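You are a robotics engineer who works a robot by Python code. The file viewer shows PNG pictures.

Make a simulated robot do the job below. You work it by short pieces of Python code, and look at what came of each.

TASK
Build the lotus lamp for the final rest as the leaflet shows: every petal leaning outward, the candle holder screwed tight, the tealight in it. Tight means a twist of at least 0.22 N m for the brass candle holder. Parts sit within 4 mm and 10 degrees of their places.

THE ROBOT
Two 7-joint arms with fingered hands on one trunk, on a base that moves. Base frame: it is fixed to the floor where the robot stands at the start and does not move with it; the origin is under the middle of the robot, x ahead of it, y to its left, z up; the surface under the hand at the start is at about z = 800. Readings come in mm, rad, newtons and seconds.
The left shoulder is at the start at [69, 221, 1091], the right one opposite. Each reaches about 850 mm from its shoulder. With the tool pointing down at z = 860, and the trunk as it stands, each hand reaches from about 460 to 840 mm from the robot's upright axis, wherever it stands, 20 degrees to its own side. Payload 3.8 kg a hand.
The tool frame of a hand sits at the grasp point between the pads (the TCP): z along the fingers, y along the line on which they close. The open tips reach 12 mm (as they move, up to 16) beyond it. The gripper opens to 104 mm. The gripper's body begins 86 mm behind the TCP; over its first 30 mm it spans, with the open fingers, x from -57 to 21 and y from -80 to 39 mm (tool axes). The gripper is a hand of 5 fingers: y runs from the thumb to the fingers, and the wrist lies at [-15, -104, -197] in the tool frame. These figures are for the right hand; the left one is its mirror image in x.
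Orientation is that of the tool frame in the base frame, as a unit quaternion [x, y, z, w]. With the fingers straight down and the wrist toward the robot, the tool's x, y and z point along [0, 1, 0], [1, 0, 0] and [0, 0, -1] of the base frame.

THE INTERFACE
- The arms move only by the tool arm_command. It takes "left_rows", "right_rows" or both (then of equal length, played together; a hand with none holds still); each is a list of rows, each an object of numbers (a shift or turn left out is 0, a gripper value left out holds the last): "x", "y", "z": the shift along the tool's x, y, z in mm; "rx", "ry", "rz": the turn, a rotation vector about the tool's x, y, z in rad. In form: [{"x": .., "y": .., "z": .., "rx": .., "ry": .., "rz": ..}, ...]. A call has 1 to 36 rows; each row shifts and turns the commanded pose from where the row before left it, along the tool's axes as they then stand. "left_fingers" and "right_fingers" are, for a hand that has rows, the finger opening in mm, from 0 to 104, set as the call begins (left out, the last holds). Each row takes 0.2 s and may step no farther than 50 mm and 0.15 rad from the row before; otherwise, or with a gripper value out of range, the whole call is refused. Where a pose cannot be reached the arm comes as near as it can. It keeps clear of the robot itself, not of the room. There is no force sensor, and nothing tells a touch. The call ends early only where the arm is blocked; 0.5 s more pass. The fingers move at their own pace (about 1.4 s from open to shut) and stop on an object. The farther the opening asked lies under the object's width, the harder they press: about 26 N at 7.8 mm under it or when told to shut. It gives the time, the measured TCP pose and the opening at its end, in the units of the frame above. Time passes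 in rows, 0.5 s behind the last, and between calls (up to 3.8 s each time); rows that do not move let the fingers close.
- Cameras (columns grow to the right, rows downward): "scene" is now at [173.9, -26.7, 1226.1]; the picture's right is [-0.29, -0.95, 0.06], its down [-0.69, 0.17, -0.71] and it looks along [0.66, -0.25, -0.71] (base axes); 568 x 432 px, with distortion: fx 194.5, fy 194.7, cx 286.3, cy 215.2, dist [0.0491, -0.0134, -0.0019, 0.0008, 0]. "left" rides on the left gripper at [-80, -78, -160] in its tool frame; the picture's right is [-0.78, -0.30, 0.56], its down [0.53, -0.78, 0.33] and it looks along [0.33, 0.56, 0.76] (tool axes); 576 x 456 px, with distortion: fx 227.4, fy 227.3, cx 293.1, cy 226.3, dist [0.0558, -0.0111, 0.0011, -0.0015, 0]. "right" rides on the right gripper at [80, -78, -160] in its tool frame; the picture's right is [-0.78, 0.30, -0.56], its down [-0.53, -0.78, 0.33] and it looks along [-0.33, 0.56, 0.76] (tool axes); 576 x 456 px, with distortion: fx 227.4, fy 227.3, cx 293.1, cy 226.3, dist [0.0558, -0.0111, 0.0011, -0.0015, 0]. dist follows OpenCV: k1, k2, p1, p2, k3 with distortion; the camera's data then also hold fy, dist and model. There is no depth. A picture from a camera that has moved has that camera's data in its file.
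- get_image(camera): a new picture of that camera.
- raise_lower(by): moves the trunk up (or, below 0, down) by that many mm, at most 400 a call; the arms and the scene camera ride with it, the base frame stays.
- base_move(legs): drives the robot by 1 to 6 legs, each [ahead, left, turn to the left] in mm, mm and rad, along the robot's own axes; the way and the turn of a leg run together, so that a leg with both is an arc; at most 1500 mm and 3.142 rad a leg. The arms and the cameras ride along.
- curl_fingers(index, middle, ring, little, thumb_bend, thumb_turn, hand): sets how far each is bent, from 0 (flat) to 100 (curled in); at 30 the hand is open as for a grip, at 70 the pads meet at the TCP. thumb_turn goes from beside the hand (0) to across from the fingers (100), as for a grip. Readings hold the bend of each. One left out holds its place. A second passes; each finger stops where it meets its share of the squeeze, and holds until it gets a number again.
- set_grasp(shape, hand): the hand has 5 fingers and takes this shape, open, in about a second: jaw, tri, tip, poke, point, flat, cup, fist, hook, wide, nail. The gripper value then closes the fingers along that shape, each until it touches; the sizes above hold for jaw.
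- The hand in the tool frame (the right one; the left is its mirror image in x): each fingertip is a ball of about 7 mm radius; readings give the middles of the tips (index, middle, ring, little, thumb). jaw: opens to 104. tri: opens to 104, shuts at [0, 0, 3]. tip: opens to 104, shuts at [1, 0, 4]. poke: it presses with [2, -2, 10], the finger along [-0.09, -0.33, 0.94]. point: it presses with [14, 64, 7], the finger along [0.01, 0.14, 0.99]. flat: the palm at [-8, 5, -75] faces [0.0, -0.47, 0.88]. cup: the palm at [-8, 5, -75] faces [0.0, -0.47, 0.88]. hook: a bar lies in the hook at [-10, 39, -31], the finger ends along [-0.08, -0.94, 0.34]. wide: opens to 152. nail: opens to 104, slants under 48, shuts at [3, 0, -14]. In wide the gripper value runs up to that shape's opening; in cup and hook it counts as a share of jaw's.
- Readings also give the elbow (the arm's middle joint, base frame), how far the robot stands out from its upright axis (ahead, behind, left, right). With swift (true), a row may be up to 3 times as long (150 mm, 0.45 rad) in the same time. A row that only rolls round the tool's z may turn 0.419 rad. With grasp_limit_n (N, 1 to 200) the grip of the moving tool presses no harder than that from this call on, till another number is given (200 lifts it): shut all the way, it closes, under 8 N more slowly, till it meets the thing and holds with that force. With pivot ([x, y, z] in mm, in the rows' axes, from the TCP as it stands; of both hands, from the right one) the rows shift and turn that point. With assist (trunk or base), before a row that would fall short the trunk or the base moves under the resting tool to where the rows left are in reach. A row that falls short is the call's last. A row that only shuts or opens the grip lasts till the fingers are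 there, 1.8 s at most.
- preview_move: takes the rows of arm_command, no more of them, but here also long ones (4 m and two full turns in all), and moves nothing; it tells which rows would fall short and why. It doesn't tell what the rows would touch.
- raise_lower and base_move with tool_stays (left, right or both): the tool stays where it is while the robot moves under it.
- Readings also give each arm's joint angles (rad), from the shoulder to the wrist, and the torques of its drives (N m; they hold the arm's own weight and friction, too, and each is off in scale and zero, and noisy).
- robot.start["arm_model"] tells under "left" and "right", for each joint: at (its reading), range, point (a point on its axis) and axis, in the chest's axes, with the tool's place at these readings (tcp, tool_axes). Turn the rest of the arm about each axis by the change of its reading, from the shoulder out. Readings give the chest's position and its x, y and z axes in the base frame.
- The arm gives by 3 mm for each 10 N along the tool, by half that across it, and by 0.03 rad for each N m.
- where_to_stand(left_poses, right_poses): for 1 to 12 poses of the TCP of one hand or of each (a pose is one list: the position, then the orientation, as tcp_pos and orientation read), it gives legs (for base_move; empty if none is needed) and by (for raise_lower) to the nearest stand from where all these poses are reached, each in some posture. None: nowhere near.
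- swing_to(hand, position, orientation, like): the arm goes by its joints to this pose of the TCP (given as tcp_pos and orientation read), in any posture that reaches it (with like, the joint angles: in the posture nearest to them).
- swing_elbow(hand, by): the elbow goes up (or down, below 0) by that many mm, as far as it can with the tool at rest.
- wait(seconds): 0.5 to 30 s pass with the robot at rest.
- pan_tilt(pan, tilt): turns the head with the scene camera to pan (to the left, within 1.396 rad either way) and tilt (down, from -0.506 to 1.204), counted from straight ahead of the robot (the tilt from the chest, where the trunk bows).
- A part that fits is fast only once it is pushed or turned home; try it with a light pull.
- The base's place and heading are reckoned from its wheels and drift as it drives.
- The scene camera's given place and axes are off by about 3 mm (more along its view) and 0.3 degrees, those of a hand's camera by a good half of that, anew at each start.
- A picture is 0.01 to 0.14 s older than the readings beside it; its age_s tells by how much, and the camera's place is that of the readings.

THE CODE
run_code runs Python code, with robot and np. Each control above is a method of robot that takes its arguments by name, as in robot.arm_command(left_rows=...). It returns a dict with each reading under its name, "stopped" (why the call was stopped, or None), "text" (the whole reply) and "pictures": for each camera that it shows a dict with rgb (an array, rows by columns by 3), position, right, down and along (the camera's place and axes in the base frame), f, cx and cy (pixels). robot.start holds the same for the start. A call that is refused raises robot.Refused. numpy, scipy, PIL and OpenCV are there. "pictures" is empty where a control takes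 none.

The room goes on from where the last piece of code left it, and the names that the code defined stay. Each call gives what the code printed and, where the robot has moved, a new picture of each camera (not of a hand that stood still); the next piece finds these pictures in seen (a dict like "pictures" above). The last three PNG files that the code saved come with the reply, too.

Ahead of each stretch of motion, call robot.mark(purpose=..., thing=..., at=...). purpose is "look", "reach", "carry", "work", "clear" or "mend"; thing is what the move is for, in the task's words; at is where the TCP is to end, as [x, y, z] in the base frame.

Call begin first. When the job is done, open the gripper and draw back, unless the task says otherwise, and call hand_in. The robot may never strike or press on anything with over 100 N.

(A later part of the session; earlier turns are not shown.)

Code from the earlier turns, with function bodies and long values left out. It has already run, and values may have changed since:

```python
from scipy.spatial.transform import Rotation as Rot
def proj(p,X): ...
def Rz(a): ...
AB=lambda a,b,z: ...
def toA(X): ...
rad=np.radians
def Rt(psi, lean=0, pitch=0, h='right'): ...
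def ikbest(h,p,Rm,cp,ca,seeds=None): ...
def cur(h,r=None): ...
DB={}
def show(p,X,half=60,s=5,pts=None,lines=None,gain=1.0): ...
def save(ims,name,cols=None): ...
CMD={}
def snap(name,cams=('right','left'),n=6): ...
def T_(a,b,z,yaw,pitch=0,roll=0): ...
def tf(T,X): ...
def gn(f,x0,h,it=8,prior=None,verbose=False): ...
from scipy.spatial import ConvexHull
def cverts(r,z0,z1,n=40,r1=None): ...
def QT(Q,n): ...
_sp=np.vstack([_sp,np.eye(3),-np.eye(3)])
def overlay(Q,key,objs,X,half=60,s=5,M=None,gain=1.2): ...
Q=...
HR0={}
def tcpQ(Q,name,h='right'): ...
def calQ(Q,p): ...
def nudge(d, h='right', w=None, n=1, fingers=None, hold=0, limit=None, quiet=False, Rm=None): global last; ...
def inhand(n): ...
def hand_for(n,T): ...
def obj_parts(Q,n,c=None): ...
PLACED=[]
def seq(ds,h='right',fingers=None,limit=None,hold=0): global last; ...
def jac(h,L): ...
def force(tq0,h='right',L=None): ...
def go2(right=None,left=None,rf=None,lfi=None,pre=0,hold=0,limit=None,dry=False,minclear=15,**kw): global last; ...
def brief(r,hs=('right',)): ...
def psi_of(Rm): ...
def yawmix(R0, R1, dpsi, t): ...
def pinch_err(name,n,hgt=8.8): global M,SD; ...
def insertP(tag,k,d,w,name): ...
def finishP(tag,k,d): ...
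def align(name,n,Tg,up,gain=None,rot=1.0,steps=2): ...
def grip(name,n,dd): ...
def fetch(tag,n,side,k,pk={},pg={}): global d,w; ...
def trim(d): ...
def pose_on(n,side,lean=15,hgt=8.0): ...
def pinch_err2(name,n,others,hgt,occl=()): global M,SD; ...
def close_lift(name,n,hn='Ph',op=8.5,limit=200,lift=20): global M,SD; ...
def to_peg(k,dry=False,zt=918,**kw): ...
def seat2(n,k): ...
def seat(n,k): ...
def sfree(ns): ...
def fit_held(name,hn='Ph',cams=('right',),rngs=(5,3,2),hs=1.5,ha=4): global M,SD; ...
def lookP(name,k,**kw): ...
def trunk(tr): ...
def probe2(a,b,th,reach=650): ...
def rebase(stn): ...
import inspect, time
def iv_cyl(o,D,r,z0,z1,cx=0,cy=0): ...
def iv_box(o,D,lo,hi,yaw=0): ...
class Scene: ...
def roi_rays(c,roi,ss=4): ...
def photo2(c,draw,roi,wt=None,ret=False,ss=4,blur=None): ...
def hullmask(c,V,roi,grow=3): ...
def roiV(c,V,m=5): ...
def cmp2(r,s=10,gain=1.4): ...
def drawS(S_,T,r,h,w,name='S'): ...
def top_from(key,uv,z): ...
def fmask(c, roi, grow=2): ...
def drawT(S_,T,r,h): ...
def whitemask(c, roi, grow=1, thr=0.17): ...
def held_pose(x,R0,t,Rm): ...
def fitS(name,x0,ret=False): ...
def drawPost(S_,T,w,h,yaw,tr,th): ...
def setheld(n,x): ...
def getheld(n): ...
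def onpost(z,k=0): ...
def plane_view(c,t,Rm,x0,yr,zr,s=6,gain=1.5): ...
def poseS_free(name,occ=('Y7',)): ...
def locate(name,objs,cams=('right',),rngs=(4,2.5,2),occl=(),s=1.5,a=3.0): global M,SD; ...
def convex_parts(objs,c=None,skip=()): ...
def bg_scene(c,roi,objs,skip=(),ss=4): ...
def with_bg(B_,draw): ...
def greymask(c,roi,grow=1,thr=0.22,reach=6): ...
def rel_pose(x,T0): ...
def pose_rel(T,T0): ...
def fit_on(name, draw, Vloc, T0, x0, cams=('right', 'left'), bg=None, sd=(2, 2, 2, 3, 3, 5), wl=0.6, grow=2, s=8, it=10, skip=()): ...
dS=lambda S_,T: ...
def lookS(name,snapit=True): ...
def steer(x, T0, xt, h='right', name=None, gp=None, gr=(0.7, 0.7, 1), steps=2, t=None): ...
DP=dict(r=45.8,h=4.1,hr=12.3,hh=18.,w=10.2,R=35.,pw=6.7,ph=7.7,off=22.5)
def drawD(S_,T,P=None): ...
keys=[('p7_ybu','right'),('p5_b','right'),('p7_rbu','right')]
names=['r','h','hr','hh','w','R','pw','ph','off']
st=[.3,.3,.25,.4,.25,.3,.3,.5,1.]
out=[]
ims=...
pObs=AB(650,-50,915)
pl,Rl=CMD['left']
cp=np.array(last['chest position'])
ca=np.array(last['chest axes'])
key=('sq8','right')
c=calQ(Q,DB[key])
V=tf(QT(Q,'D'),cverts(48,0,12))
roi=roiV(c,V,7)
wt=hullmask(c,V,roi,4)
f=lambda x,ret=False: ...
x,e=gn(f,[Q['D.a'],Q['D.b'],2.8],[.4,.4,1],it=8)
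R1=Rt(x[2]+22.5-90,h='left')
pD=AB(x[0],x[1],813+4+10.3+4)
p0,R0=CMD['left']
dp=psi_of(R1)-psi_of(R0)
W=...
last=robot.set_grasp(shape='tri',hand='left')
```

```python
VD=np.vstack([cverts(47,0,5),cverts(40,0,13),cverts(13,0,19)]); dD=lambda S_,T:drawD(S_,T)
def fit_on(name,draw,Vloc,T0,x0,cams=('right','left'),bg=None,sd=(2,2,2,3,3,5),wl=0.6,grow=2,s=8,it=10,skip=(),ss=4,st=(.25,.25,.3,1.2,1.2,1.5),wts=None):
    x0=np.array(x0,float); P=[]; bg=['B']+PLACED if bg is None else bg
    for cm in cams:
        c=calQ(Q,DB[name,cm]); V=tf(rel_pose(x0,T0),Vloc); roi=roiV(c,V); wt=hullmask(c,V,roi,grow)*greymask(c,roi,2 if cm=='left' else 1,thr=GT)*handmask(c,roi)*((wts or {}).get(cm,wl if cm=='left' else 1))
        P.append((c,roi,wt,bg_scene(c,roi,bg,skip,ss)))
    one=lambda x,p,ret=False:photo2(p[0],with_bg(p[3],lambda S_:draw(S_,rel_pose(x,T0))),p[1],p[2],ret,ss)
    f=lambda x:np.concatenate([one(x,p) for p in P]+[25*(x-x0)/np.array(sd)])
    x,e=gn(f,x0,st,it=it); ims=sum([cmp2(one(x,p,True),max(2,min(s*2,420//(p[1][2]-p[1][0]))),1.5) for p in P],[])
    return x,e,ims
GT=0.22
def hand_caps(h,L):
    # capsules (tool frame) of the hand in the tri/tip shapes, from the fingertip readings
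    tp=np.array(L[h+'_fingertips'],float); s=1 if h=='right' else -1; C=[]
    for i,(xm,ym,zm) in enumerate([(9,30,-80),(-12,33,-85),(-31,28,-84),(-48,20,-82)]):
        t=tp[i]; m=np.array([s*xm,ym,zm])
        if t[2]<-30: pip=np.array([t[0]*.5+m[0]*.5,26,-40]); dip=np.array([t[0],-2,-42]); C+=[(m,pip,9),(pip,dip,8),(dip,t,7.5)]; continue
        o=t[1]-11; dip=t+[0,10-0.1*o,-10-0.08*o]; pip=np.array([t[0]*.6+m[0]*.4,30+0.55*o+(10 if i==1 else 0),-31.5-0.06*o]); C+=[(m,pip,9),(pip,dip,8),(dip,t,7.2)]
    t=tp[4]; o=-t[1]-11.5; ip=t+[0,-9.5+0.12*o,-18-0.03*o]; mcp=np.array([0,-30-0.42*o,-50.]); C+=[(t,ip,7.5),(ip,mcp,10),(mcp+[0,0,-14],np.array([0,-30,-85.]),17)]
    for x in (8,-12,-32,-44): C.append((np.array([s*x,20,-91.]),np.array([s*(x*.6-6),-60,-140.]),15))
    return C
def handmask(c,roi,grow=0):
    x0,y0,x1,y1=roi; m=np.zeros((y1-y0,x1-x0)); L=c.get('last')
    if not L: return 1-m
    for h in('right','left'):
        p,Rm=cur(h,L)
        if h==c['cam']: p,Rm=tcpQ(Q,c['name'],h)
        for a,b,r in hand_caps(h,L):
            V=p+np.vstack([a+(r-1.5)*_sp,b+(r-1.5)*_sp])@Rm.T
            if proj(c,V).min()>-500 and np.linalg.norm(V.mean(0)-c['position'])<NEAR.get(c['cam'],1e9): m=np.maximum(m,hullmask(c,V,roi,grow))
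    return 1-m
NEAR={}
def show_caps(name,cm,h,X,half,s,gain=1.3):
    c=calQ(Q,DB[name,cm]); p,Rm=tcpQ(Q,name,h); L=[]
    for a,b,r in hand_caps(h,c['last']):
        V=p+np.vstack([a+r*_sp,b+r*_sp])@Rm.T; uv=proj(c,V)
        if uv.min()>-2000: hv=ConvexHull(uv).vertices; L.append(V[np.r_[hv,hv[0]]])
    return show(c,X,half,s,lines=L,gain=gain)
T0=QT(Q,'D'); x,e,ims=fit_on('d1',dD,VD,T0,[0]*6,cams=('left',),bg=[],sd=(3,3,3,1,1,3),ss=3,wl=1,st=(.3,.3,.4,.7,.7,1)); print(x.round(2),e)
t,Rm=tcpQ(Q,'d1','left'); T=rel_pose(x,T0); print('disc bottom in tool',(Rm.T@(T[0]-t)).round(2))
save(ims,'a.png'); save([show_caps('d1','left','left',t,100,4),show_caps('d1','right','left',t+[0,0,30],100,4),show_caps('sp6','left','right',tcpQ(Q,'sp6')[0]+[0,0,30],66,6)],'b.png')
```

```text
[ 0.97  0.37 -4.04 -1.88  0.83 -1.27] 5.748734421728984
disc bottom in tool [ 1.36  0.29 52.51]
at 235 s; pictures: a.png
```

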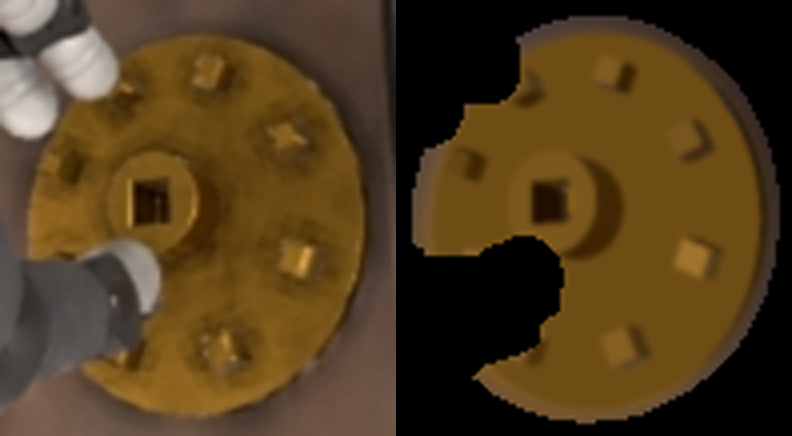

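```python
print(locate('d1',['B']+PLACED+['Y7','Y6','Y5','Y4'],('left',),s=1.2,a=2.5),[round(Q[f'v.d1.left.{i}'],1) for i in range(6)])
x,e,ims=fit_on('d1',dD,VD,T0,[0]*6,cams=('left',),bg=[],sd=(3,3,.02,.02,.02,3),ss=3,wl=1,st=(.3,.3,.02,.02,.02,1)); print(x.round(2),e)
t,Rm=tcpQ(Q,'d1','left'); T=rel_pose(x,T0); print('tcp',toA(t),'disc bottom in tool',(Rm.T@(T[0]-t)).round(2))
save([show_caps('d1','left','left',t,100,3),show_caps('d1','right','left',t+[0,0,30],100,3),show_caps('sp6','left','right',tcpQ(Q,'sp6')[0]+[0,0,30],66,4)],'c.png'); save(ims,'a.png'); time.sleep(0.3)
```

```text
0.273923269495203 [-0.4, -0.4, 0.3, 2.1, -0.7, -1.6]
[ 0.17  1.04 -0.   -0.01  0.01 -0.49] 5.746314201556144
tcp [526.75572449  26.60439643 861.67379071] disc bottom in tool [ 0.86 -1.7  48.73]
at 235 s; pictures: c.png, a.png
```

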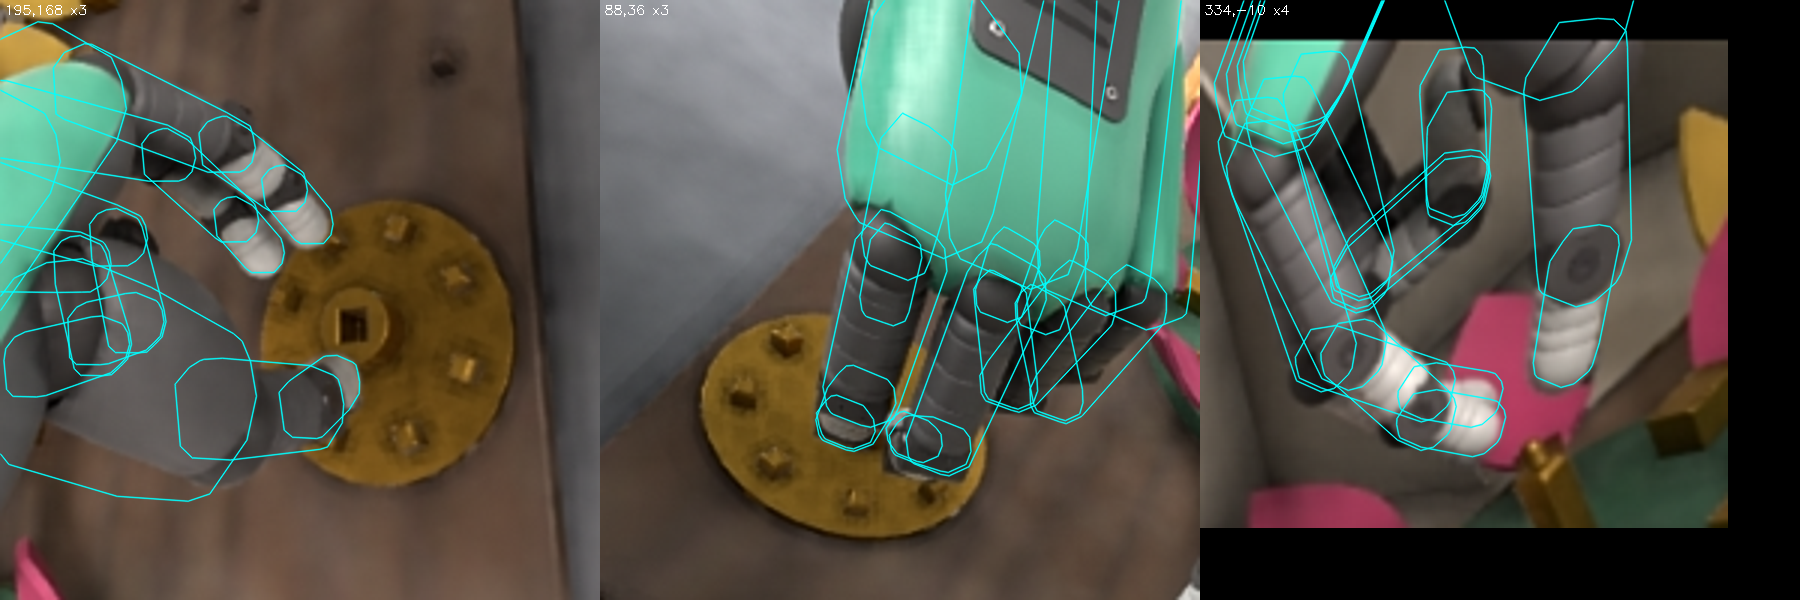

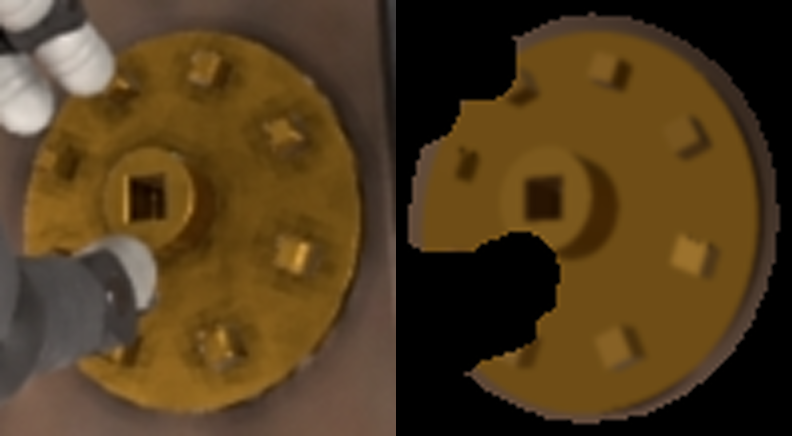

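```python
Q.update({'D.a':toA(T[0])[0],'D.b':toA(T[0])[1],'D.yaw':Q['D.yaw']+x[5]}); T0=QT(Q,'D')
d=Rm@[0.7,-1.7,30.8]; p0,R0=CMD['left']; tq0=np.array(last['left_joint torques'])
go2(left=[(p0+d*[1,1,.4],R0),(p0+d,R0)],v=12); print(force(tq0,'left'),last['left_fingertips'])
snap('d2'); print(locate('d2',['B']+PLACED+['Y7','Y6','Y5','Y4'],('left',),s=1.2,a=2.5))
x,e,ims=fit_on('d2',dD,VD,T0,[0]*6,cams=('left',),bg=[],sd=(3,3,.02,.02,.02,3),ss=3,wl=1,st=(.3,.3,.02,.02,.02,1),it=5); print(x.round(2),e)
t,Rm=tcpQ(Q,'d2','left'); T=rel_pose(x,T0); print('tcp',toA(t),'disc bottom in tool',(Rm.T@(T[0]-t)).round(2))
save(ims+[show(calQ(Q,DB['d2','right']),t,70,3,gain=1.3)],'a.png')
```

```text
rows 4 clear leaflet/other hand (260, 63) 
t 236.1 | left A[527.5, 27.6, 830.9] op 29.8 q [1.26, 0.44, -1.37, 2.21, 1.05, -1.18, 0.19]
   err left [ 1.1 -1.9  0.4]
[-1.5  0.  -0.9] [[-9.4, 22.6, 4.3], [9.6, 23.2, 4.0], [24.7, -7.2, -54.9], [37.0, -9.6, -62.0], [0.2, -23.2, 3.0]]
0.244041828437181
[ 0.19 -0.01 -0.    0.    0.01 -0.2 ] 6.5148400505646356
tcp [526.92472157  29.09502541 830.9666934 ] disc bottom in tool [-0.21  0.46 18.02]
at 236 s; pictures: scene, left, a.png
```

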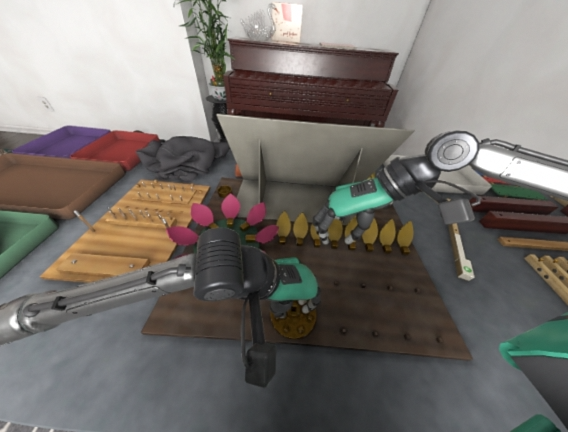

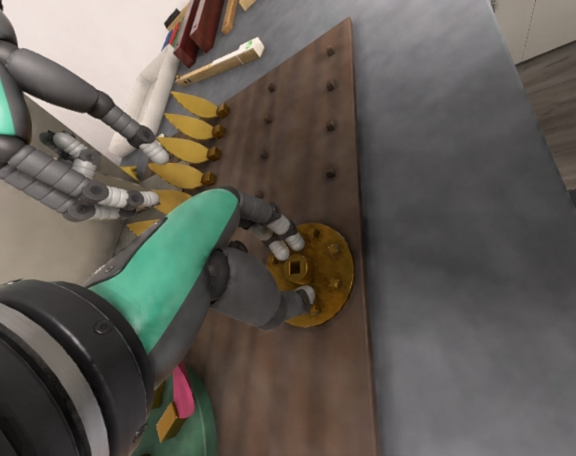

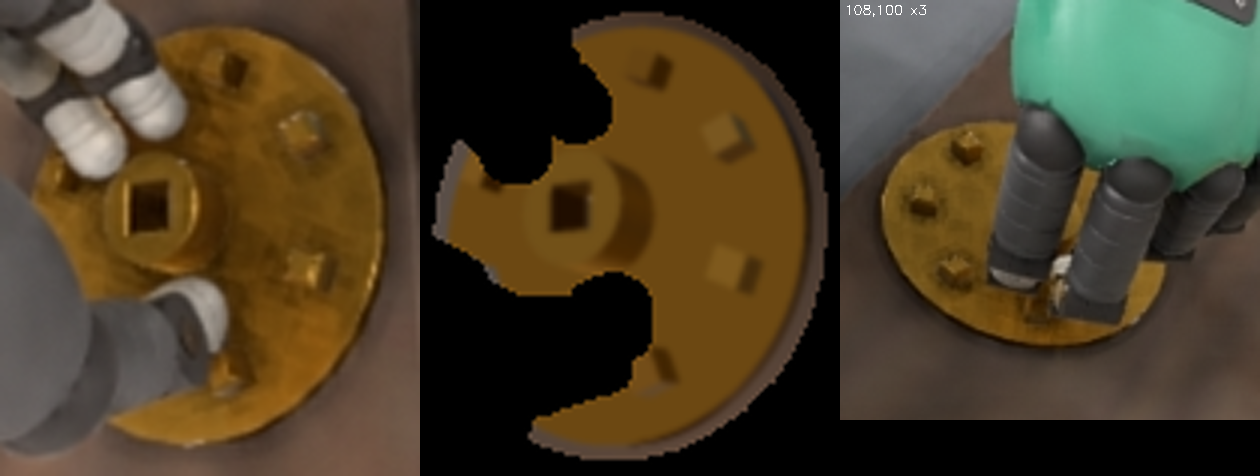

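```python
nudge([0,0,-1.4],h='left'); nudge([0,0,0],h='left',fingers=13,limit=200); print(last['left_fingertips'],last['left_bend'])
HR0['Dh']=Rm.T@T[1]
robot.mark(purpose="carry",thing="brass disc",at=AB(676.5,201.8,860).tolist())
nudge([0,0,15],h='left',n=3); print(last['left_fingertips'],last['left_bend'])
snap('d3')
def held_T(Q,n,name,h=None):
    t,Rm=tcpQ(Q,name,h or HAND.get(n,'right')); d,Rr=inhand(n); return t+Rm@d,Rm@Rr
HAND={'Dh':'left','Ch':'left'}
def upd_held(n,name,T):
    t,Rm=tcpQ(Q,name,HAND.get(n,'right')); setheld(n,np.r_[Rm.T@(T[0]-t),np.degrees(Rot.from_matrix(Rm.T@T[1]@HR0[n].T).as_rotvec())])
setheld('Dh',[0,0.5,16.8,0,0,0])
print(locate('d3',['B']+PLACED+['Y7','Y6','Y5','Y4'],('left','right'),s=1.2,a=2.5))
x,e,ims=fit_on('d3',dD,VD,T0,pose_rel(held_T(Q,'Dh','d3'),T0),bg=[],ss=3,wl=1,st=(.3,.3,.4,.7,.7,1),it=7); upd_held('Dh','d3',rel_pose(x,T0)); print(x.round(2),e,getheld('Dh').round(2))
save(ims,'a.png')
```

```text
t 236.5 | left A[526.4, 28.8, 830.5] op 31.0 q [1.26, 0.44, -1.37, 2.21, 1.05, -1.18, 0.19]
t 238.0 | left A[526.9, 29.8, 830.9] op 17.0 q [1.26, 0.44, -1.37, 2.21, 1.05, -1.18, 0.19]
[[-9.1, 16.0, 4.0], [9.0, 13.5, 2.3], [25.4, -6.9, -61.6], [35.9, -8.5, -65.9], [-0.1, -16.0, 2.0]] [63.0, 65.0, 99.0, 99.0, 63.0, 100.0]
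t 239.1 | left A[527.1, 28.2, 844.3] op 16.0 q [1.28, 0.44, -1.35, 2.22, 1.08, -1.2, 0.2]
[[-9.6, 15.2, 4.0], [9.2, 14.0, 4.1], [25.3, -3.6, -65.8], [36.9, -4.8, -70.1], [-0.6, -16.4, 3.7]] [63.0, 65.0, 100.0, 100.0, 63.0, 100.0]
0.28069130538544595
[ 0.21  0.61 13.06  0.6  -0.77  0.45] 6.377268446939574 [-0.36  0.08 18.36  0.22  1.02 -0.66]
at 239 s; pictures: scene, left, a.png
```

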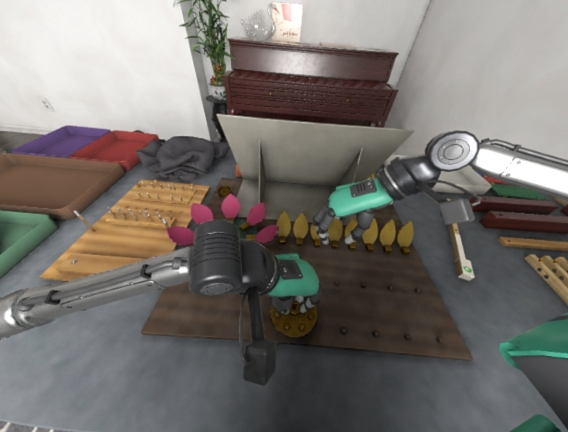

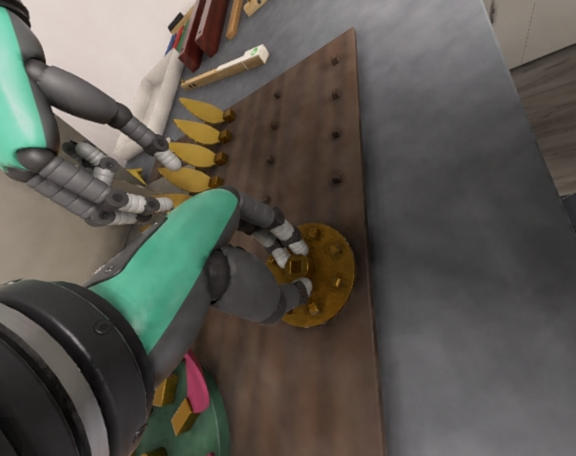

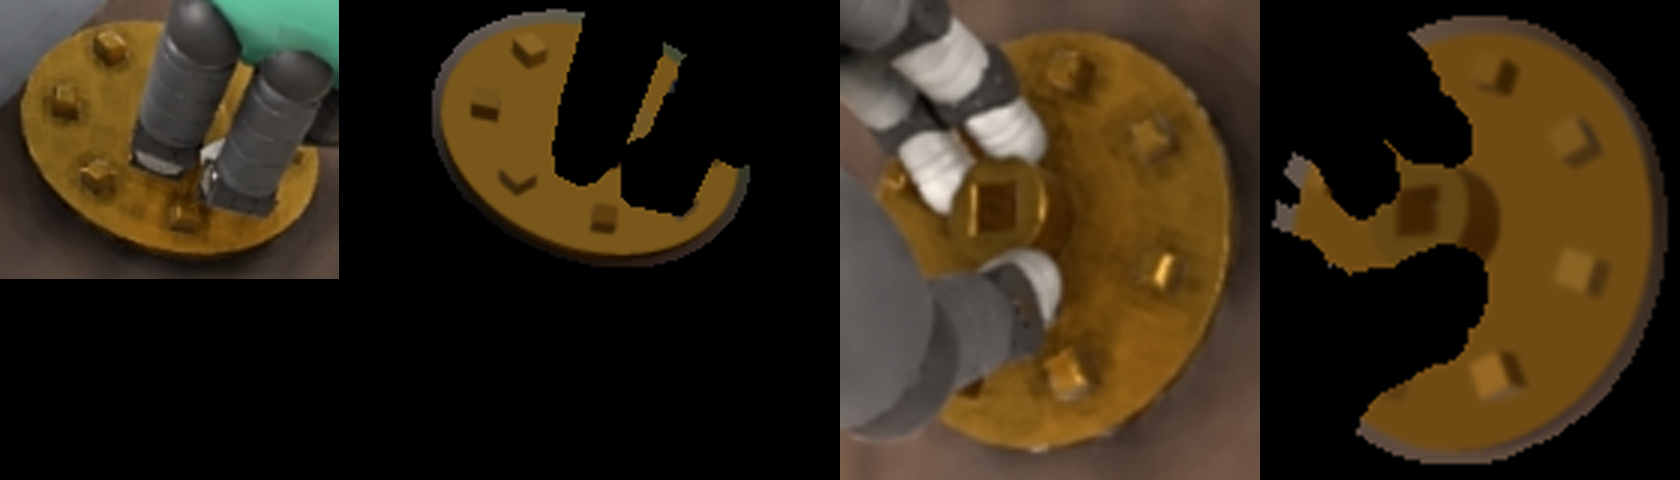

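```python
p1,R1=hand_for('Dh',onpost(45.5)); print(toA(p1),psi_of(R1)); p0,R0=CMD['left']
W=[(AB(533,38,893),R0),(AB(556,66,911),yawmix(R0,R1,6,.3)),(AB(655,178,911),R1),(p1+[0,0,10],R1),(p1,R1)]
go2(left=W,v=22,w=0.08); print(last['left_opening'],last['left_fingertips'])
def lookD(name,snapit=True,cams=('right','left'),bgx=['S']):
    if snapit: snap(name)
    e0=locate(name,['B']+PLACED,('right','left'),occl=['Dh']); T0=onpost(0); x0=pose_rel(held_T(Q,'Dh',name),T0)
    x,e,ims=fit_on(name,dD,VD,T0,x0,cams=cams,bg=['B']+PLACED+bgx,ss=3,wl=.8,st=(.3,.3,.4,.7,.7,1),it=7); upd_held('Dh',name,rel_pose(x,T0))
    print(name,'landmarks %.2f'%e0,'disc on post frame',x.round(2),'fit %.1f'%e,'in hand',getheld('Dh').round(2)); save(ims,'a.png'); return x
_op2=obj_parts
def obj_parts(Q,n,c=None):
    if n in('Dh','Ch','Th'):
        T=held_T(Q,n,c['name'])
        if n=='Dh': return {'Dhd':(tf(T,cverts(47,0,4,64)),'brass'),'Dhp':(tf(T,cverts(39,4,12,40)),'brass'),'Dhh':(tf(T,cverts(12.4,4,18.4,40)),'brass')}
        return {n:(tf(T,cverts(Q[n[0]+'.r'],0,Q[n[0]+'.h'],40)),'brass')}
    return _op2(Q,n,c)
x=lookD('d4')
```

```text
[677.07544384 202.27340073 892.51040911] -59.136224207818834
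rows 15 clear leaflet/other hand (109, 56) 
t 242.9 | left A[679.0, 202.9, 892.3] op 16.0 q [1.37, 0.58, -1.09, 1.72, 1.52, -1.26, -0.38]
   err left [ 1.9  0.6 -0.2]
16.0 [[-8.7, 15.2, 4.2], [9.2, 14.0, 4.1], [25.3, -3.6, -65.8], [36.9, -4.8, -70.1], [-0.6, -16.4, 3.7]]
d4 landmarks 0.28 disc on post frame [-0.99 -0.3  46.51  1.    0.19 -0.45] fit 8.2 in hand [-1.5   0.16 17.84  0.98  1.35 -0.21]
at 243 s; pictures: scene, left, a.png
```

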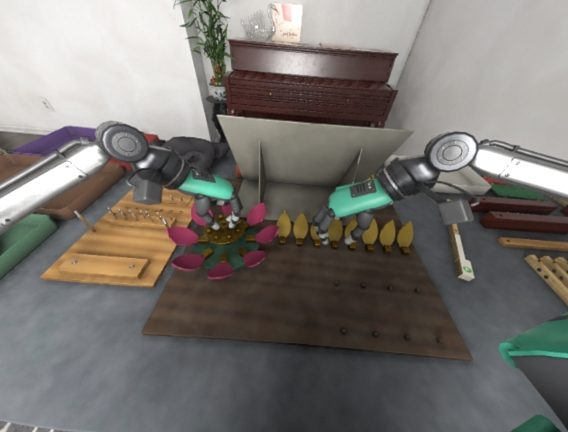

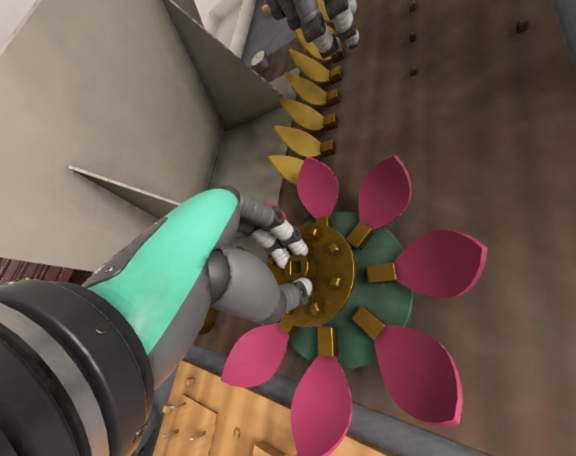

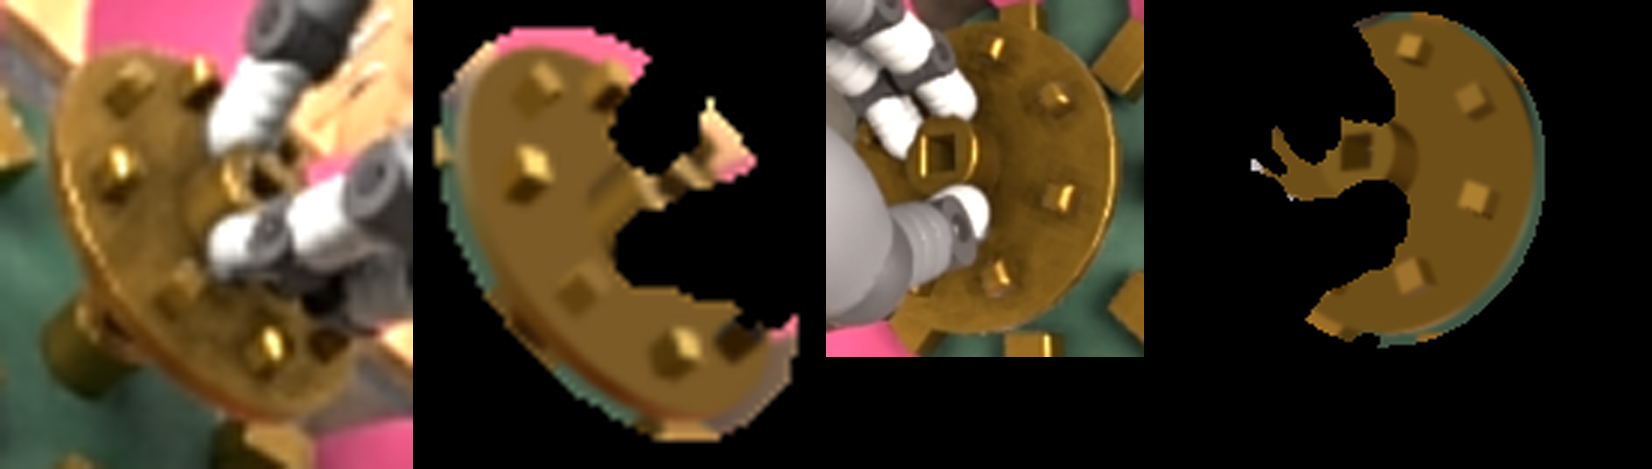

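```python
def wireD(T):
    sq=np.array([[1,1],[1,-1],[-1,-1],[-1,1],[1,1]])*5.1; t=np.linspace(0,2*np.pi,49); ci=lambda r,z:np.c_[r*np.cos(t),r*np.sin(t),np.full(49,z)]
    L=[np.c_[sq,np.full(5,18.4)],ci(12.4,18.4),ci(46.1,4),ci(46.1,0)]
    for k in range(8): L.append((np.c_[sq*.45+[35,0],np.full(5,12.)])@Rz(rad(22.5+45*k)).T)
    return [tf(T,l) for l in L]
T=rel_pose(x,onpost(0))
save([show(calQ(Q,DB['d4','left']),T[0],62,7,lines=wireD(T),gain=1.6),show(calQ(Q,DB['d4','right']),T[0],36,12,lines=wireD(T),gain=1.3)],'a.png')
VH=cverts(12,17,19)
for nm,T0_ in(('d2',QT(Q,'D')),('d3',QT(Q,'D')),('d4',onpost(0))):
    x0=pose_rel(held_T(Q,'Dh',nm),T0_) if nm!='d2' else np.zeros(6)
    y,e,_=fit_on(nm,dD,VH,T0_,x0,cams=('left',),bg=[],sd=(3,3,.02,.02,.02,3),wl=1,st=(.2,.2,.02,.02,.02,1.5),it=6,grow=0); t,Rm=tcpQ(Q,nm,'left'); print(nm,y.round(2),'hub top in tool',(Rm.T@(tf(rel_pose(y,T0_),[0,0,18.4])-t)).round(2))
print(toA(tcpQ(Q,'d4','left')[0]),[round(Q[f'v.d4.left.{i}'],1) for i in range(6)])
```

```text
d2 [ 0.03  0.17 -0.    0.    0.   -0.18] hub top in tool [-0.32  0.21 -0.38]
d3 [-0.66  0.32 13.59  1.43 -0.79 -0.2 ] hub top in tool [-1.73  0.3  -0.55]
d4 [-1.24  0.17 46.51  1.    0.19  0.5 ] hub top in tool [-2.01 -0.09 -0.55]
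[677.14306442 202.42797181 892.96765595] [-0.2, 1.6, -0.1, 1.1, 2.9, -1.5]
at 243 s; pictures: a.png
```

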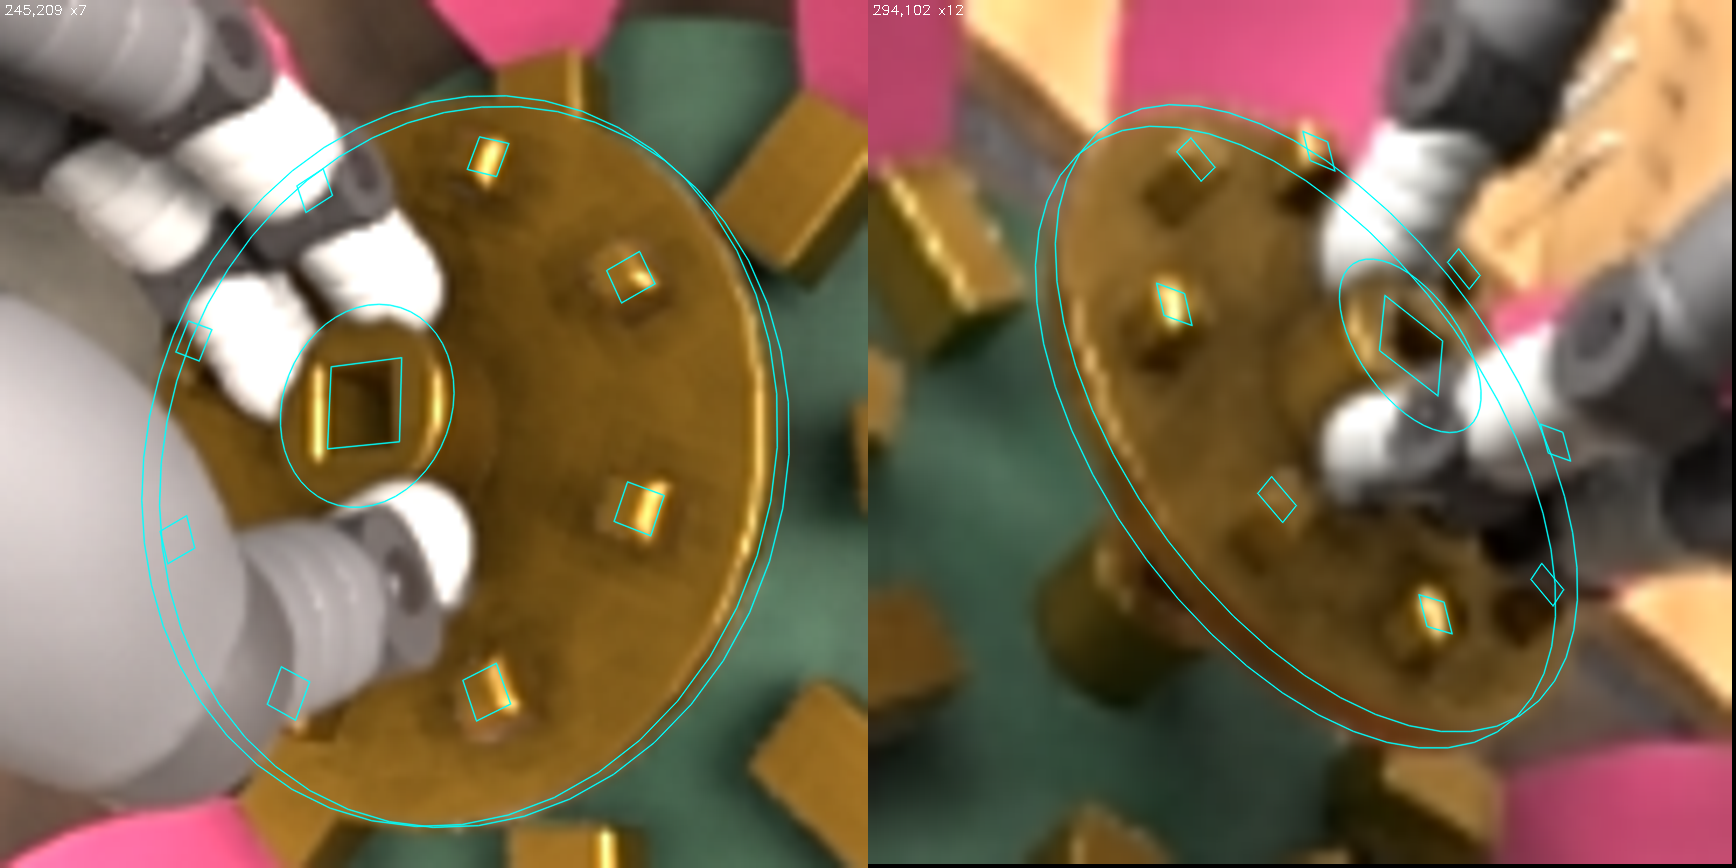

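```python
DP['r']=45.5; x[0]=-0.8; x[1]=0
steer(x,onpost(0),[0,0,36.2,0,0,0],h='left',name='d4',steps=3,gp=0.7,gr=(0.5,0.5,0))
x=lookD('d5'); T=rel_pose(x,onpost(0))
y,e,_=fit_on('d5',dD,VH,onpost(0),x,cams=('left',),bg=[],sd=(3,3,.02,.02,.02,3),wl=1,st=(.2,.2,.02,.02,.02,1.5),it=6,grow=0); print('hub only',y.round(2))
save([show(calQ(Q,DB['d5','left']),T[0],62,7,lines=wireD(T),gain=1.6),show(calQ(Q,DB['d5','right']),T[0],36,12,lines=wireD(T),gain=1.3)],'a.png')
```

```text
d5 landmarks 0.28 disc on post frame [-0.07  0.51 35.82  0.95  1.36  0.58] fit 8.1 in hand [-1.39 -0.29 18.12  1.85  0.48 -1.25]
hub only [-0.35  0.55 35.82  0.94  1.36  0.72]
at 244 s; pictures: scene, left, a.png
```

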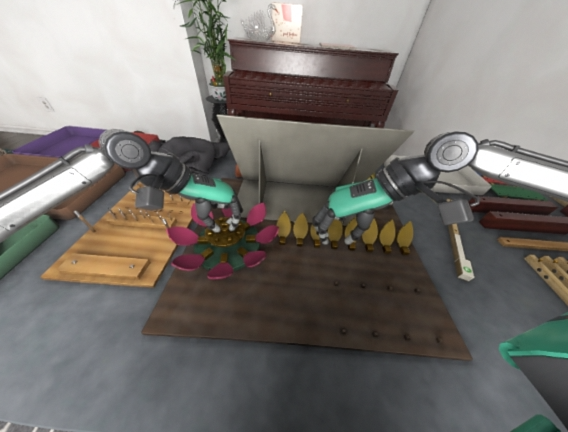

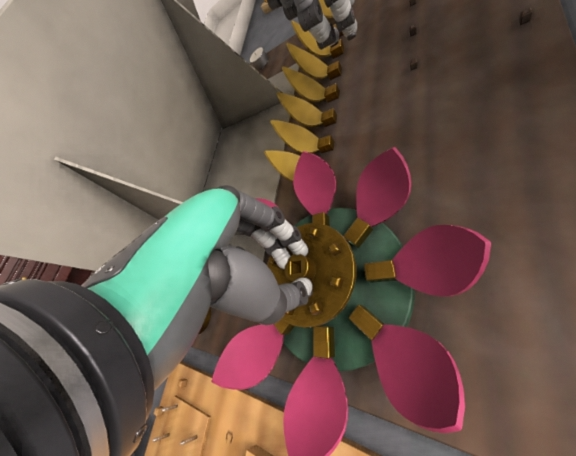

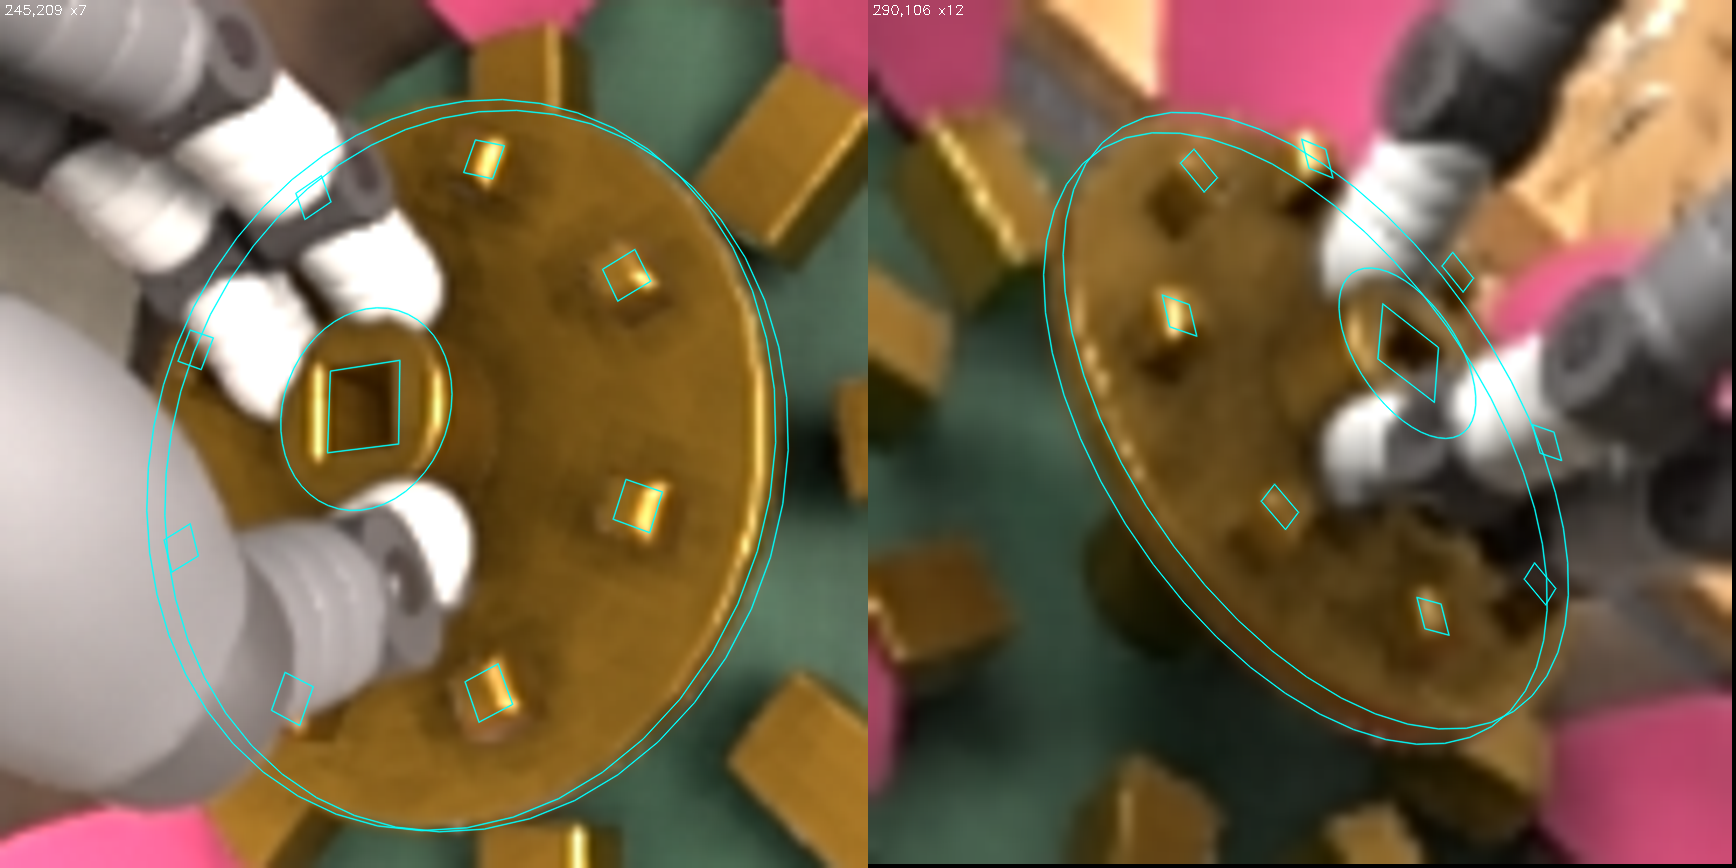

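```python
robot.mark(purpose="work",thing="brass disc",at=AB(676.5,201.8,861).tolist())
tq0=np.array(last['left_joint torques'])
nudge(onpost(0)[1]@[0,-0.25,-7.0],h='left',n=4); print('force',force(tq0,'left'))
x=lookD('d6'); T=rel_pose(x,onpost(0))
save([show(calQ(Q,DB['d6','left']),T[0],62,7,lines=wireD(T),gain=1.6),show(calQ(Q,DB['d6','right']),T[0],36,12,lines=wireD(T),gain=1.3)],'a.png')
```

```text
t 244.9 | left A[676.9, 202.7, 876.2] op 16.0 q [1.34, 0.59, -1.09, 1.72, 1.5, -1.24, -0.4]
force [-0.8  1.   0.3]
d6 landmarks 0.30 disc on post frame [-8.700e-01 -2.400e-01  2.932e+01  1.120e+00  2.720e+00  1.000e-02] fit 8.2 in hand [-1.62 -0.58 17.87  2.44 -0.63 -0.77]
at 245 s; pictures: scene, left, a.png
```

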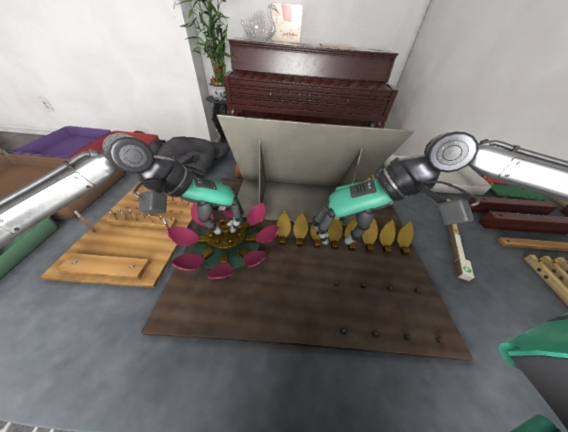

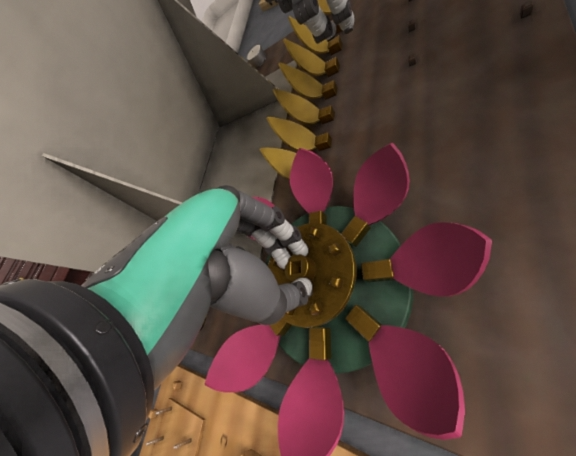

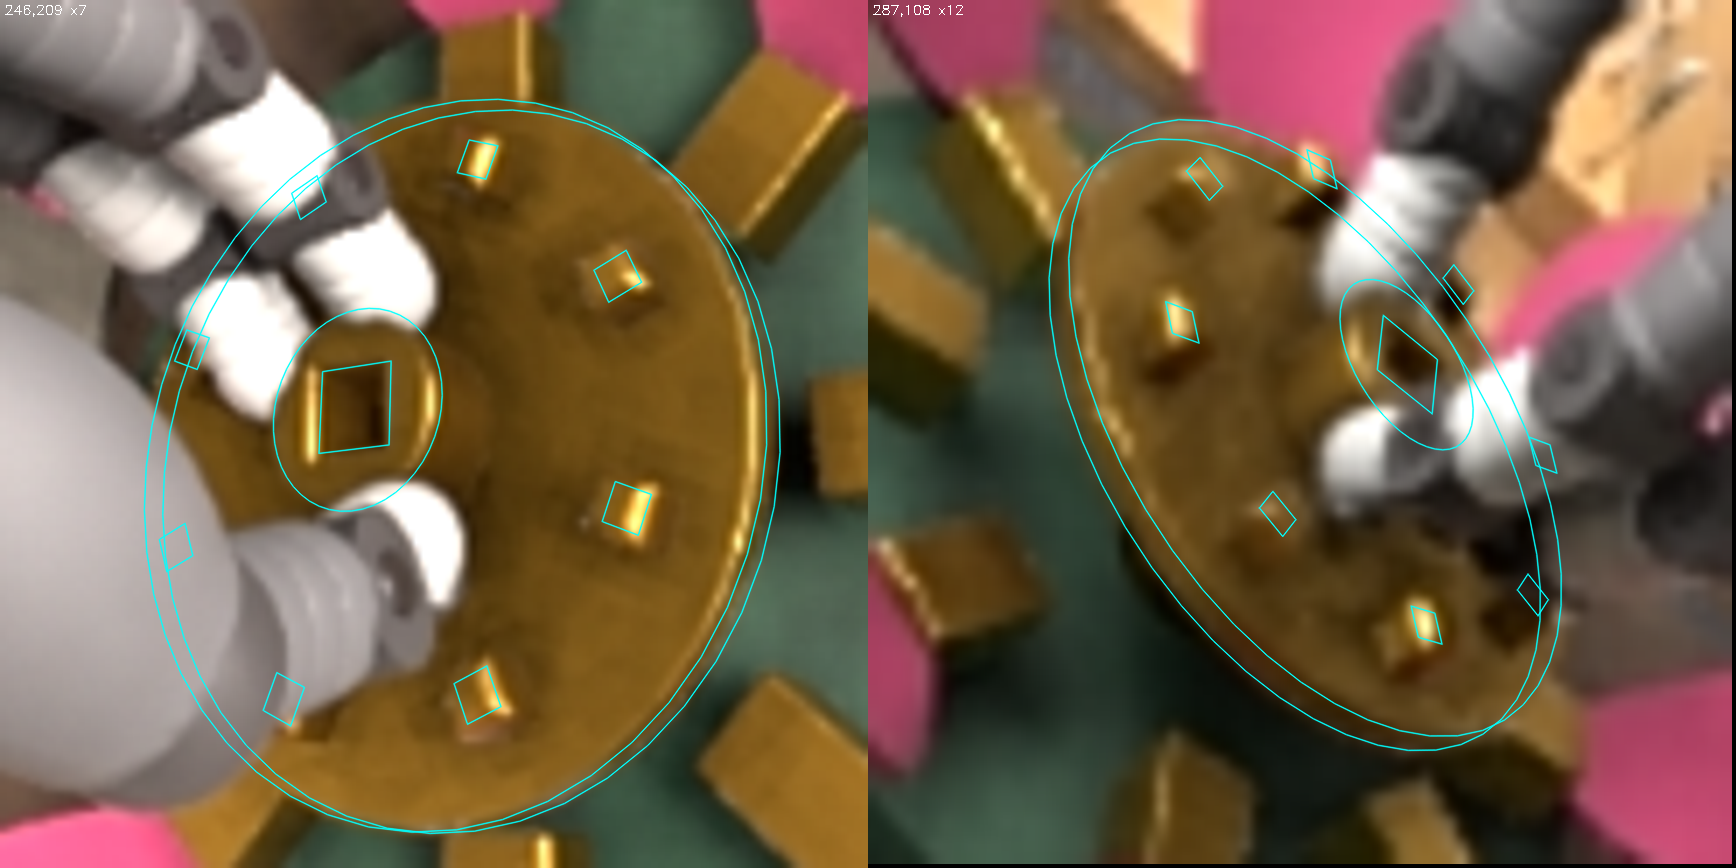

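```python
seq([[0,0,-z] for z in (3,4.5,4.5,3,1.8)],h='left'); print('force',force(tq0,'left'))
x=lookD('d7'); T=rel_pose(x,onpost(0))
save([show(calQ(Q,DB['d7','left']),T[0],62,7,lines=wireD(T),gain=1.6),show(calQ(Q,DB['d7','right']),T[0],36,12,lines=wireD(T),gain=1.3)],'a.png')
```

```text
t 246.4 | left A[678.1, 201.9, 861.1] op 17.6 q [1.31, 0.59, -1.1, 1.72, 1.49, -1.21, -0.42]
force [-0.8  1.  -5.3]
d7 landmarks 0.28 disc on post frame [-1.51  0.62 15.64  0.98  2.31  1.05] fit 8.3 in hand [-1.74 -1.26 17.54  2.44 -0.45 -1.83]
at 246 s; pictures: scene, left, a.png
```

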